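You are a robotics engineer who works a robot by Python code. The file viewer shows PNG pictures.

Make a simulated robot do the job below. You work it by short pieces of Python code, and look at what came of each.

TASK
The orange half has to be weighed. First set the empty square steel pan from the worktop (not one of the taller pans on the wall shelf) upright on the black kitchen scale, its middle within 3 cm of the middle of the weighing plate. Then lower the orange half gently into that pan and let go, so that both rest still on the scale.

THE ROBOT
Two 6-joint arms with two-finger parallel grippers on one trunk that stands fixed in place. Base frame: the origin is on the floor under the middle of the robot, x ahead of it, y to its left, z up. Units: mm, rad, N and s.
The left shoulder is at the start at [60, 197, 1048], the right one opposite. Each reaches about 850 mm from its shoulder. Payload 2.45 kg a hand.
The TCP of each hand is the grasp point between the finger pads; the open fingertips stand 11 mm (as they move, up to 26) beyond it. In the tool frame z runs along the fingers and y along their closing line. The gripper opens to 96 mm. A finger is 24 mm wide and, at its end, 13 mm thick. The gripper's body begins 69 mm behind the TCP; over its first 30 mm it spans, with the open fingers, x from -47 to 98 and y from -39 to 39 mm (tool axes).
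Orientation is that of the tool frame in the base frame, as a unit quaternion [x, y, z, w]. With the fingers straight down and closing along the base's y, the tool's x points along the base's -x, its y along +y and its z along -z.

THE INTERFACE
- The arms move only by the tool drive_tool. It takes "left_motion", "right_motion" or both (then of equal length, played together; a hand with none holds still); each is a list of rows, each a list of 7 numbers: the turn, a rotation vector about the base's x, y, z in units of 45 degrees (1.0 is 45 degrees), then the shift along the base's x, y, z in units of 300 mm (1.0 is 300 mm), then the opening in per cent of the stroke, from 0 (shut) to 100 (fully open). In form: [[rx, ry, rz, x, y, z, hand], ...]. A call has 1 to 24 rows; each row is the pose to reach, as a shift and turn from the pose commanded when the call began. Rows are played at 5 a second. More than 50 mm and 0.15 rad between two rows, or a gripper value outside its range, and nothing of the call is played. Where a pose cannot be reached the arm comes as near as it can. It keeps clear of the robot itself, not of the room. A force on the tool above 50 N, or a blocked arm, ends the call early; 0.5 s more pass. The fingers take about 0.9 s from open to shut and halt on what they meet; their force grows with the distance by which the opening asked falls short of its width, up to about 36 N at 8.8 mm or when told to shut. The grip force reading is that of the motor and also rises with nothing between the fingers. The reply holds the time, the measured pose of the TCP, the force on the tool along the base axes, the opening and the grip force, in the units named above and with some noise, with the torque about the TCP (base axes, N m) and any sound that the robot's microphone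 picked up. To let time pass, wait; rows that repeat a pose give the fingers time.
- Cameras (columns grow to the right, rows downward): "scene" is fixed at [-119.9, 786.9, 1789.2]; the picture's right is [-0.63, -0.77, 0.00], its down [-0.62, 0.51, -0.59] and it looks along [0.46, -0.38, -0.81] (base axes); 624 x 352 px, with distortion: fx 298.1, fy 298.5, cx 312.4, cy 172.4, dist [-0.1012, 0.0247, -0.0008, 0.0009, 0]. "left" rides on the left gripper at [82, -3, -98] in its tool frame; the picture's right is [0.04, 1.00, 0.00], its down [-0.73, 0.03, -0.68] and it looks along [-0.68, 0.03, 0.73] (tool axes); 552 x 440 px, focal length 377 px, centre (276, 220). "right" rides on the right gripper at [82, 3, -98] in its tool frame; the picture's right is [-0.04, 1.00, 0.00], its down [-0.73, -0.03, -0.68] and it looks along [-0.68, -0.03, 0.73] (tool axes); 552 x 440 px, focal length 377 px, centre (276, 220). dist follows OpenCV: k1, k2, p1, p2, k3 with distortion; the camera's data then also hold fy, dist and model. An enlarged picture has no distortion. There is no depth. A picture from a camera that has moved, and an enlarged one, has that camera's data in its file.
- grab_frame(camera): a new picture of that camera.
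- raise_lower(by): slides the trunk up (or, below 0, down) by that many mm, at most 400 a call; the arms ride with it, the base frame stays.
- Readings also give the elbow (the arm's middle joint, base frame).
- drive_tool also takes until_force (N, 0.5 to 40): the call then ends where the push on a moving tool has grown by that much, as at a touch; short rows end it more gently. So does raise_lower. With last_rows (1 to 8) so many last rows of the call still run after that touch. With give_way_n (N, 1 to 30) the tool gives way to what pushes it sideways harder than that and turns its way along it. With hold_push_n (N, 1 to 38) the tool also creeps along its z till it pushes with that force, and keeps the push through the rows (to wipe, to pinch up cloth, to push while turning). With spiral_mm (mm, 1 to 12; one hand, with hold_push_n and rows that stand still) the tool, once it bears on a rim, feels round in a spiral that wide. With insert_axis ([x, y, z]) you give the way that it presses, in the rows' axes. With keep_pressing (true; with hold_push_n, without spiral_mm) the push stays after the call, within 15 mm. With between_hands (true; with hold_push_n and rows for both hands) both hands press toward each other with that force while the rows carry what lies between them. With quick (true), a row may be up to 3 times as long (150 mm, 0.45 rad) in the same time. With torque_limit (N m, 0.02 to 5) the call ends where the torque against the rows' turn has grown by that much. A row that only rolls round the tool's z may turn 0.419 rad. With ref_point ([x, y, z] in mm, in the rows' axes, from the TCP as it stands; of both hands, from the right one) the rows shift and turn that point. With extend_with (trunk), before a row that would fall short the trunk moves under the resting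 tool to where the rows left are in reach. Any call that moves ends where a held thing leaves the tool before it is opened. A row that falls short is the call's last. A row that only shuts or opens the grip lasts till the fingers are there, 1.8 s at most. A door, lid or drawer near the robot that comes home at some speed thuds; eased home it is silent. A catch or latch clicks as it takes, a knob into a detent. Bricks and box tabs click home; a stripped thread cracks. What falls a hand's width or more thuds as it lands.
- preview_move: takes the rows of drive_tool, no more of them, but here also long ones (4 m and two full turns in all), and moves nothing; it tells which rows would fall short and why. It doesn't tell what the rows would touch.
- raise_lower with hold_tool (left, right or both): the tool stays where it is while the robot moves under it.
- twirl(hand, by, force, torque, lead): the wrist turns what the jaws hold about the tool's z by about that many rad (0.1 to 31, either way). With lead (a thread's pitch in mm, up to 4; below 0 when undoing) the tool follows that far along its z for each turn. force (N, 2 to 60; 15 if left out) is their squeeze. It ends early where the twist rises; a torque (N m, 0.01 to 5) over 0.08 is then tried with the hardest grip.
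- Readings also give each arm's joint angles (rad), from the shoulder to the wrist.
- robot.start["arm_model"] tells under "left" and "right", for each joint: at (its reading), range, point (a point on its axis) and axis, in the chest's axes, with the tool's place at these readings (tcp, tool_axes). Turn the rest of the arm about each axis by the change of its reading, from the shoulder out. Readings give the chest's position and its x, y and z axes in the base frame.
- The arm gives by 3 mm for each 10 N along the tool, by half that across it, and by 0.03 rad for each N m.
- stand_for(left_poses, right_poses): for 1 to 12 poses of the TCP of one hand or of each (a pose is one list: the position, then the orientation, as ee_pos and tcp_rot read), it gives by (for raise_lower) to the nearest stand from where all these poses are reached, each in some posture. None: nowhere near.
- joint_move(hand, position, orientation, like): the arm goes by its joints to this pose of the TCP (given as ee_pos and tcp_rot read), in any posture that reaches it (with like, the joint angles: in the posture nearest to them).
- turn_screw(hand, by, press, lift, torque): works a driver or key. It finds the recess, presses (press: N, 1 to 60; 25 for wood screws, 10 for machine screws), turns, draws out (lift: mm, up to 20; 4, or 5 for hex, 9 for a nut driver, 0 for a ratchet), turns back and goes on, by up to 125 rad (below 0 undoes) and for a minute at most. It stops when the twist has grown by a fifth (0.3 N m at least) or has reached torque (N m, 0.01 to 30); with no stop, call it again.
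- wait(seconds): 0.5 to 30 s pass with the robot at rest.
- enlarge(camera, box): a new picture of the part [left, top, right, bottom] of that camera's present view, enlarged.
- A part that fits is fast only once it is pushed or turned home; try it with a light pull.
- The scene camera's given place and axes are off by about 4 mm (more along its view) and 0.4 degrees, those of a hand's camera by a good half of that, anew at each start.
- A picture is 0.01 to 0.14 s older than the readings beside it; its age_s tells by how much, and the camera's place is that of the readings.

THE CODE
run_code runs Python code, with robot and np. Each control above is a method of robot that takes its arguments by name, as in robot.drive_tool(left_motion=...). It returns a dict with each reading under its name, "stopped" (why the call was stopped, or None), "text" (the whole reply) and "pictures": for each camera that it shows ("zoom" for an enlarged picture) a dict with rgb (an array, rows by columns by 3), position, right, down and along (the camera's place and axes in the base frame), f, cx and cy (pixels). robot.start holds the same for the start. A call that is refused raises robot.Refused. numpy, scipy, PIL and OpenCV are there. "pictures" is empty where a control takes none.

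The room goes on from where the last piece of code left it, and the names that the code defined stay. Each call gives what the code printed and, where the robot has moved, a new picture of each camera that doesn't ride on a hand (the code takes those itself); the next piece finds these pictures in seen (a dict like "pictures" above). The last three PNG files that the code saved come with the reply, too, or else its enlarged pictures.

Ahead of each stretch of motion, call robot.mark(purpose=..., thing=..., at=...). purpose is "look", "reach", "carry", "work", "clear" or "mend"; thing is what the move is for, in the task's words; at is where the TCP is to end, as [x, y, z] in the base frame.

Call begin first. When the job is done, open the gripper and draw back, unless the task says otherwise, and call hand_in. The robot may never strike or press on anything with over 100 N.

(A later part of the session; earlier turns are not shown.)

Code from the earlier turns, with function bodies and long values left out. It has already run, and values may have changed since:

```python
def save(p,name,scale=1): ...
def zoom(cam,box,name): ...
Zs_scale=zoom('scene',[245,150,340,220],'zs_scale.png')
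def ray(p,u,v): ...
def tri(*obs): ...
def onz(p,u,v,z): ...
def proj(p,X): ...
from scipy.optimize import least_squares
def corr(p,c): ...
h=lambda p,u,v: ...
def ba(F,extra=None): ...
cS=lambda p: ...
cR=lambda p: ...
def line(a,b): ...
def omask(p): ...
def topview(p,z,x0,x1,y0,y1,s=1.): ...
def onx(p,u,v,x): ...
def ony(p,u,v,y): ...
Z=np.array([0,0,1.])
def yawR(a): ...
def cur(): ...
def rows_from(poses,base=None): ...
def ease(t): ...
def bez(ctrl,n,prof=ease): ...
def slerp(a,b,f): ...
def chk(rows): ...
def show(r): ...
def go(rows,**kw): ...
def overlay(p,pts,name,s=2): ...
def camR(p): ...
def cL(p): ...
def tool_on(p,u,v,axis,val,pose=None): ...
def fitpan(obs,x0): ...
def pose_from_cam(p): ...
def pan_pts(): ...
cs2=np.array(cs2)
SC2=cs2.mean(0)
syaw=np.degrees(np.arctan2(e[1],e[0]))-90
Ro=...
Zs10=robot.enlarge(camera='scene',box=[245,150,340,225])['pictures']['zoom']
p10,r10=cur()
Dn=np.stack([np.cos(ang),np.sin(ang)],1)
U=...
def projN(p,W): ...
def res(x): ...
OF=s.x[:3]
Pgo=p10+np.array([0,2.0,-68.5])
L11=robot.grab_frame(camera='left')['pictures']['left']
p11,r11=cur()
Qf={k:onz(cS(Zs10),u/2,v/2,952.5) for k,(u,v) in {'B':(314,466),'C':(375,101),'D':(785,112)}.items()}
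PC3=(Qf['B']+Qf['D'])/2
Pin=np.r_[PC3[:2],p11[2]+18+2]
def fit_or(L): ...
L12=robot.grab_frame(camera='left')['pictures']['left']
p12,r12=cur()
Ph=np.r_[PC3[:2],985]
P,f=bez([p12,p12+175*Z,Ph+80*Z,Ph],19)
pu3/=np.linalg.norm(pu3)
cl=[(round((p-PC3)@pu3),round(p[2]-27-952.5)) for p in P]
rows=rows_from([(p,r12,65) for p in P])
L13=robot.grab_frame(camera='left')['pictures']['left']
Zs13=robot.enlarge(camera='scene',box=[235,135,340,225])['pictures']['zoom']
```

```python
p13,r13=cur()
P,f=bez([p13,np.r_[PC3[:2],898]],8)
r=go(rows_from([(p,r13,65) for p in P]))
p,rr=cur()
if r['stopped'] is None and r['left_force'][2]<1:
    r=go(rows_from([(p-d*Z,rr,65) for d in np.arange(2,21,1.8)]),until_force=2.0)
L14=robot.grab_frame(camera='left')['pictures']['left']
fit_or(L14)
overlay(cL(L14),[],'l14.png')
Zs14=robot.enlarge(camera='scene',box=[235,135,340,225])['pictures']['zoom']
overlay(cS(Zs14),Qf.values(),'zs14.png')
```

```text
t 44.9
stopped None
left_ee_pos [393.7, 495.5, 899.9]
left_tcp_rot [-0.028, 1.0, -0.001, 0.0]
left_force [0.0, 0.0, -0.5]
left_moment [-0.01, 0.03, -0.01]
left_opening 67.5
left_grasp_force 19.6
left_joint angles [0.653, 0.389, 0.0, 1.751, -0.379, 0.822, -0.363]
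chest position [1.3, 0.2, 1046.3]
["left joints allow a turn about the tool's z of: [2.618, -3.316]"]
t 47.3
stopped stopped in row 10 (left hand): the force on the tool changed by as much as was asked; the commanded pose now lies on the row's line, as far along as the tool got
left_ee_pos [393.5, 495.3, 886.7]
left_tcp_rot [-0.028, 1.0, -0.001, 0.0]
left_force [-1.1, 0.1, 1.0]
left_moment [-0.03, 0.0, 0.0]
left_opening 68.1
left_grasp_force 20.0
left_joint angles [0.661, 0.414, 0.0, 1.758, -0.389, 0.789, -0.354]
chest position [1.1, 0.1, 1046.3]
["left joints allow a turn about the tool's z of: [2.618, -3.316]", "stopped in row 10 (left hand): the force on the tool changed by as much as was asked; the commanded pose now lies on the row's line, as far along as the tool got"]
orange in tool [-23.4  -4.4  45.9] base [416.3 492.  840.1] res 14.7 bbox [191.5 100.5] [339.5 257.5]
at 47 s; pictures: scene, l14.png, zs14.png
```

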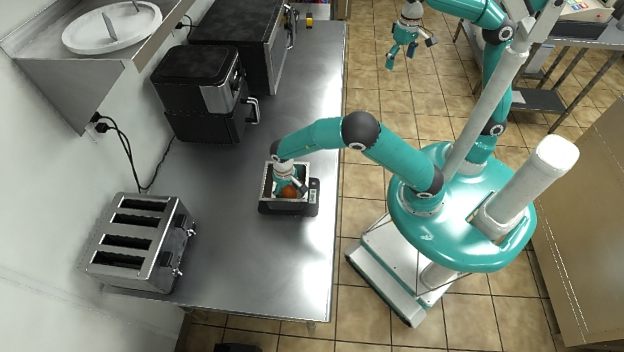

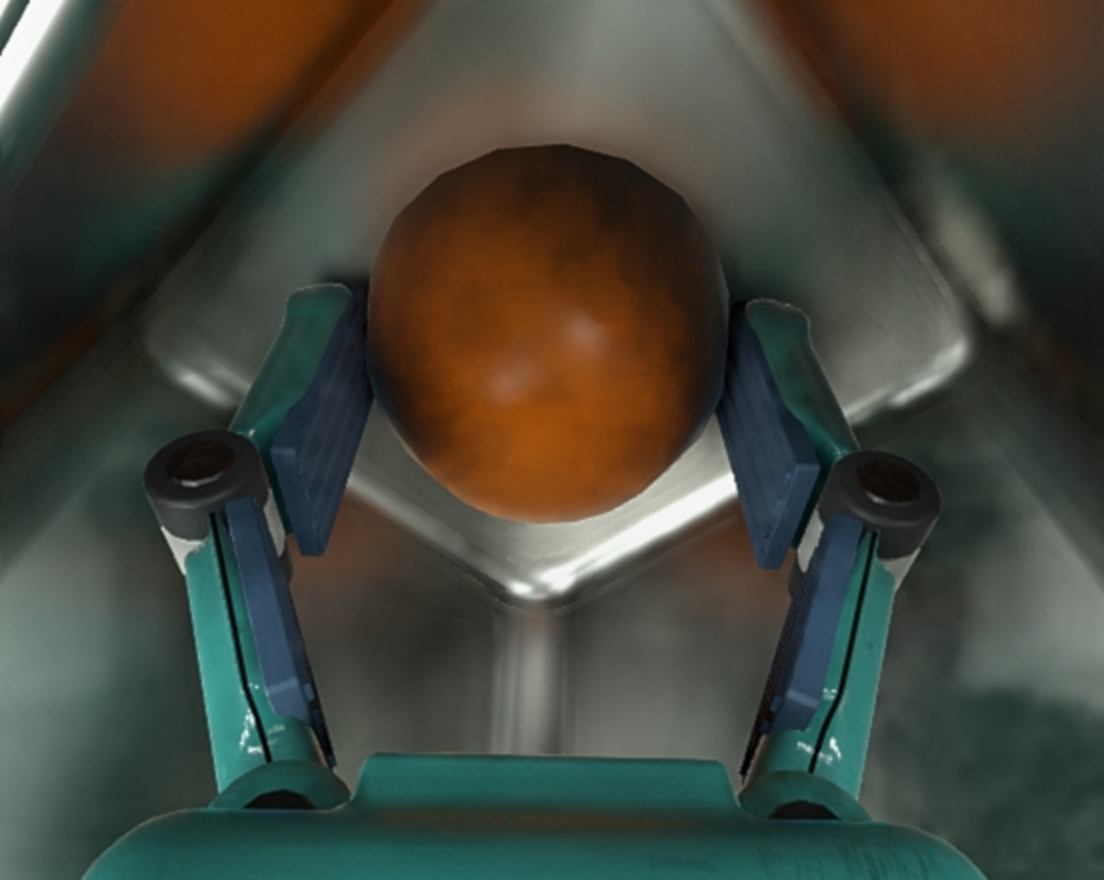

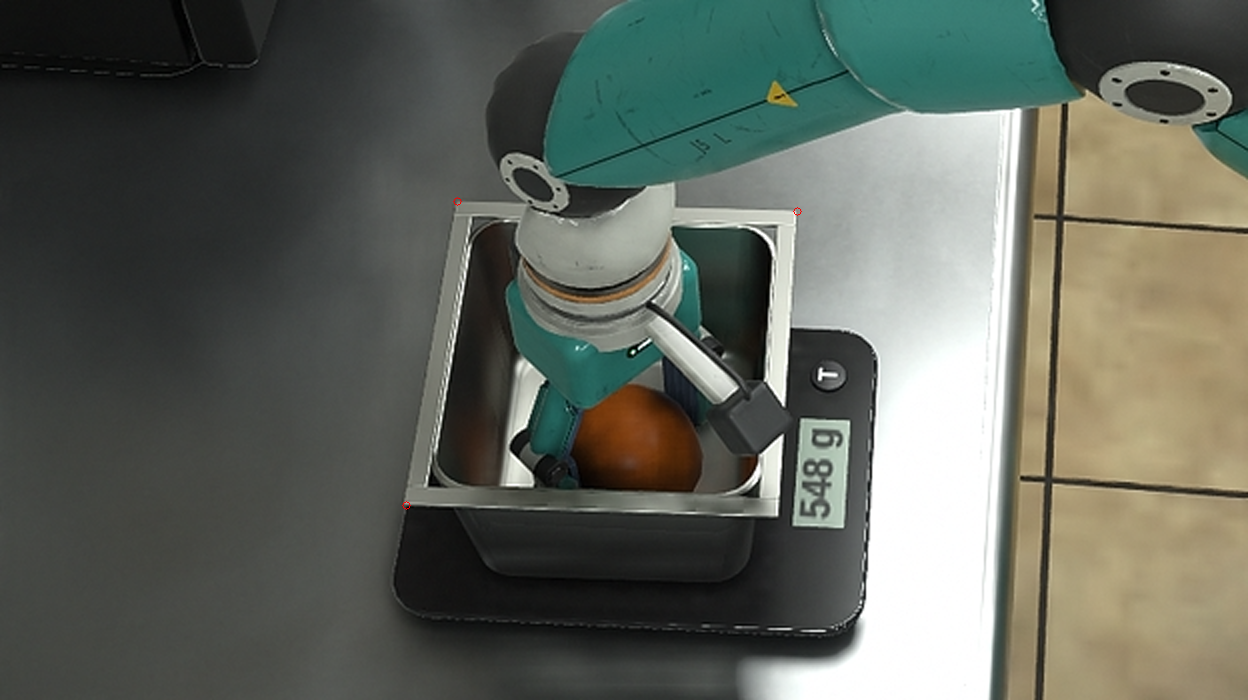

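```python
p14,r14=cur();Pe=p14+[-15,-15,200]
P,f=bez([p14,p14+110*Z,p14+170*Z,Pe],10)
robot.mark(purpose='clear',thing='orange half',at=Pe.tolist())
rows=rows_from([(p14,r14,86)]+[(p,r14,86 if p[2]<985 else 100) for p in P]);chk(rows)
r=go(rows)
L15=robot.grab_frame(camera='left')['pictures']['left']
overlay(cL(L15),[],'l15.png')
Zs15=robot.enlarge(camera='scene',box=[245,150,340,225])['pictures']['zoom']
overlay(cS(Zs15),list(Qf.values())+list(cs2),'zs15.png')
```

```text
max step mm 31.408548220685173 rad 0.0
t 50.1
stopped None
left_ee_pos [379.1, 478.8, 1087.7]
left_tcp_rot [-0.028, 1.0, 0.0, 0.0]
left_force [0.4, -0.6, -0.6]
left_moment [0.01, -0.01, 0.03]
left_opening 96.1
left_grasp_force 0.0
left_joint angles [0.504, 0.122, 0.0, 1.517, -0.312, 1.339, -0.401]
chest position [1.2, 0.2, 1046.3]
["left joints allow a turn about the tool's z of: [2.618, -3.316]"]
at 50 s; pictures: scene, l15.png, zs15.png
```

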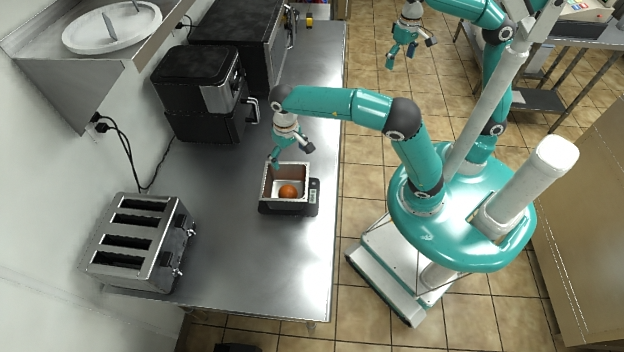

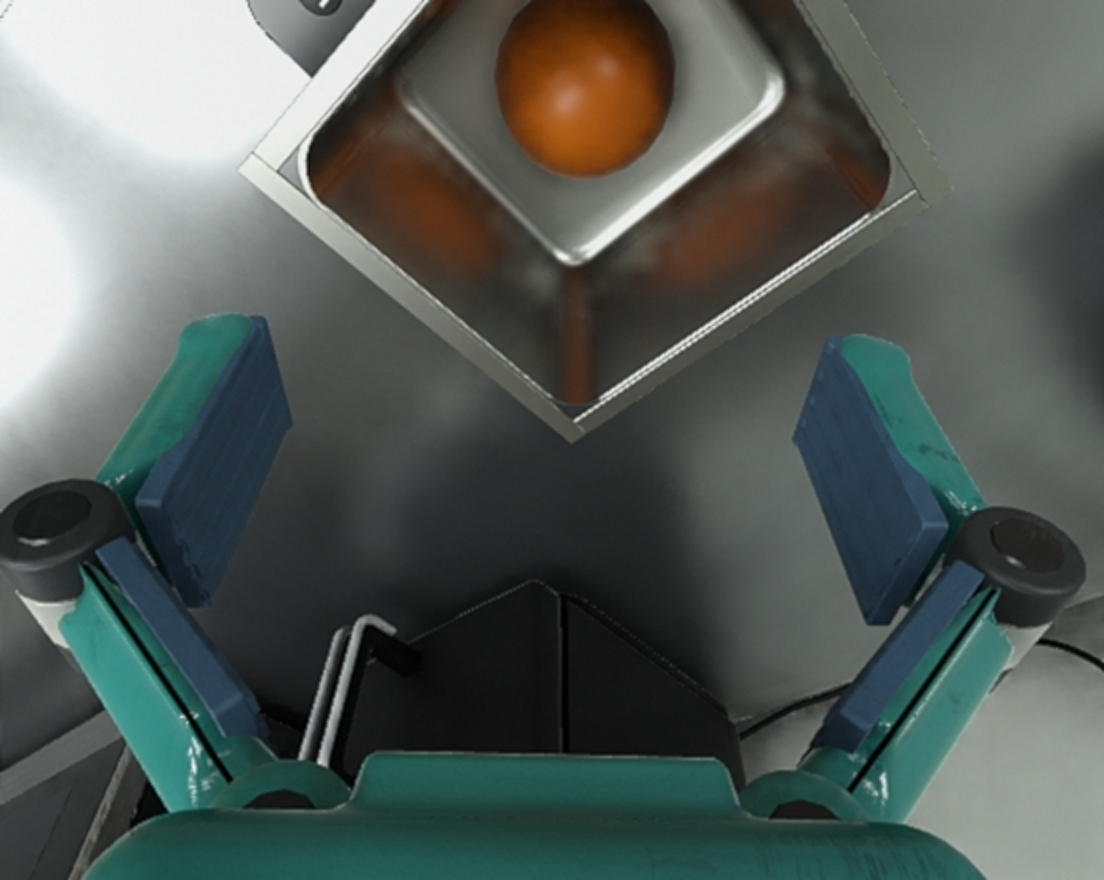

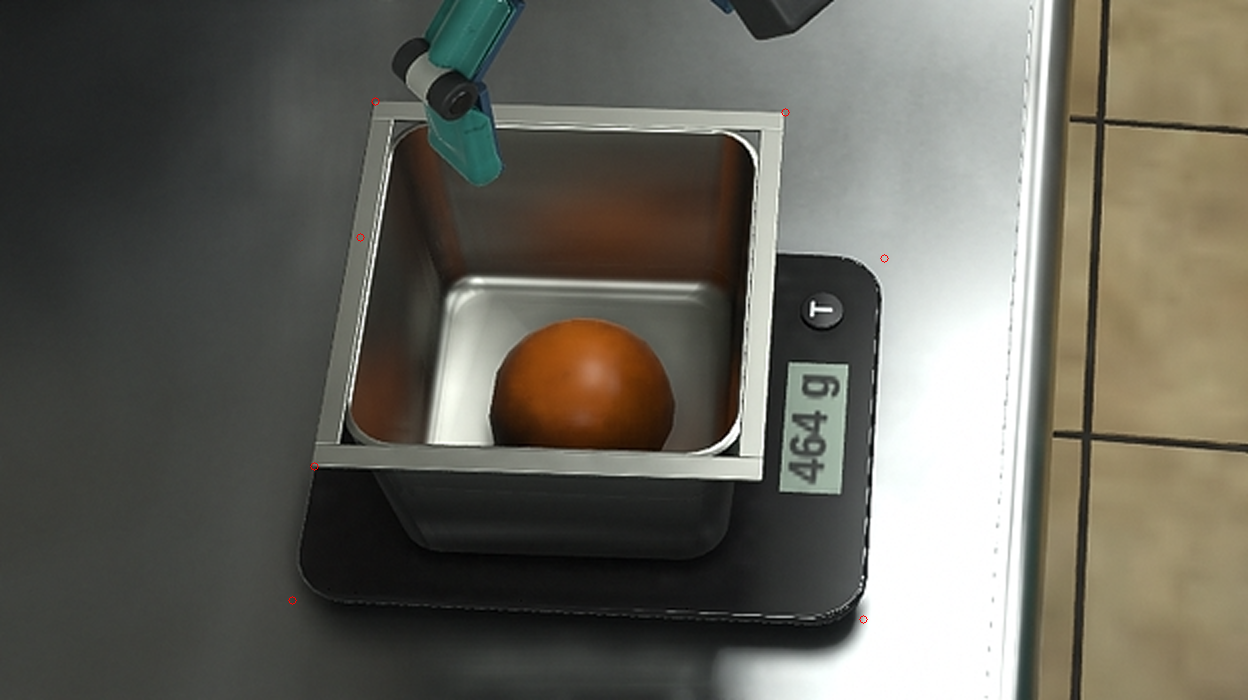

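```python
ls=[line((420,162),(872,194)),line((917,235),(886,530)),line((340,533),(835,565)),line((366,190),(298,485))]
c0=[]
for i in range(4):
    q=np.cross(ls[i],ls[(i+1)%4]).astype(float);q/=q[2];c0.append(onz(cS(Zs_scale),q[0]/2,q[1]/2,858))
c0=np.array(c0);print('corner shifts',np.linalg.norm(cs2-c0,axis=1),'middle',np.linalg.norm(cs2.mean(0)-c0.mean(0)),'turn',syaw+90-45.7)
print('T shift',np.linalg.norm(onz(cS(Zs15),822/2,310/2,860)-onz(cS(Zs_scale),854/2,249/2,860)))
print('pan off middle',np.linalg.norm((PC3-SC2)[:2]))
Zs16=robot.enlarge(camera='scene',box=[245,150,340,220])['pictures']['zoom'];save(Zs16,'end.png',2)
```

```text
corner shifts [38.6 38.5 46.5 47.5] middle 42.650191177551754 turn 2.1943266058068644
T shift 39.62282033882477
pan off middle 8.278883058953848
at 50 s; pictures: end.png
```

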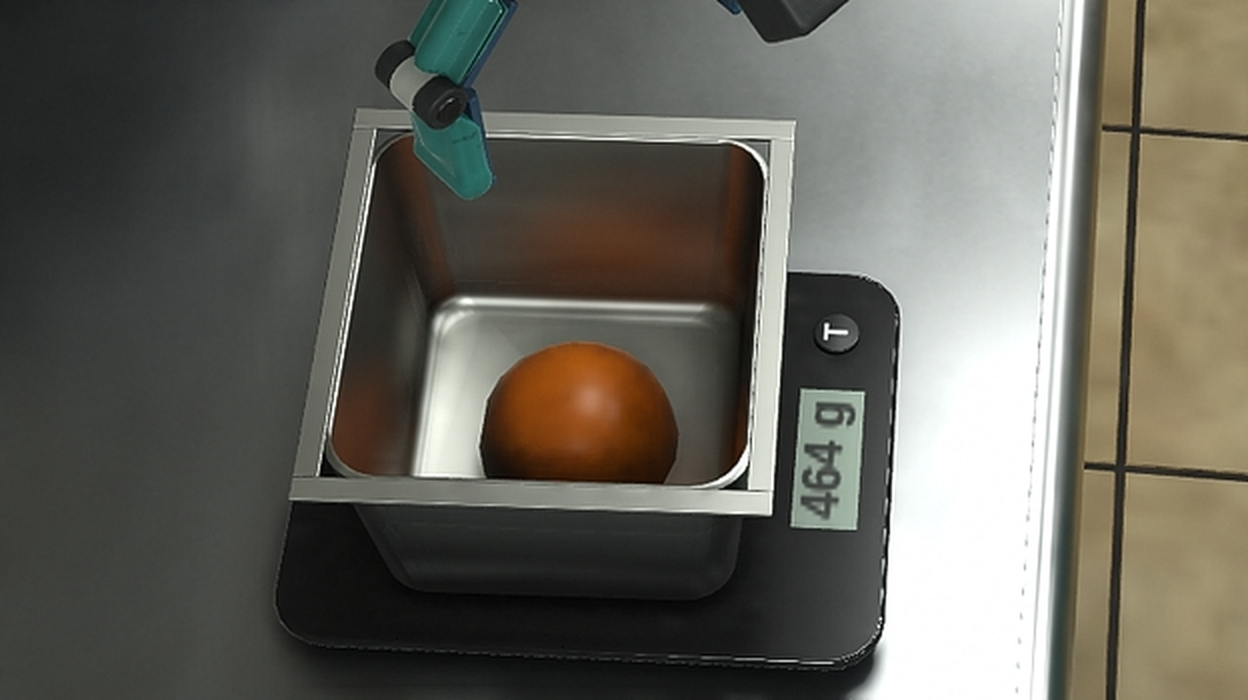

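Request:
hand_in()

```text
Handed in.
```

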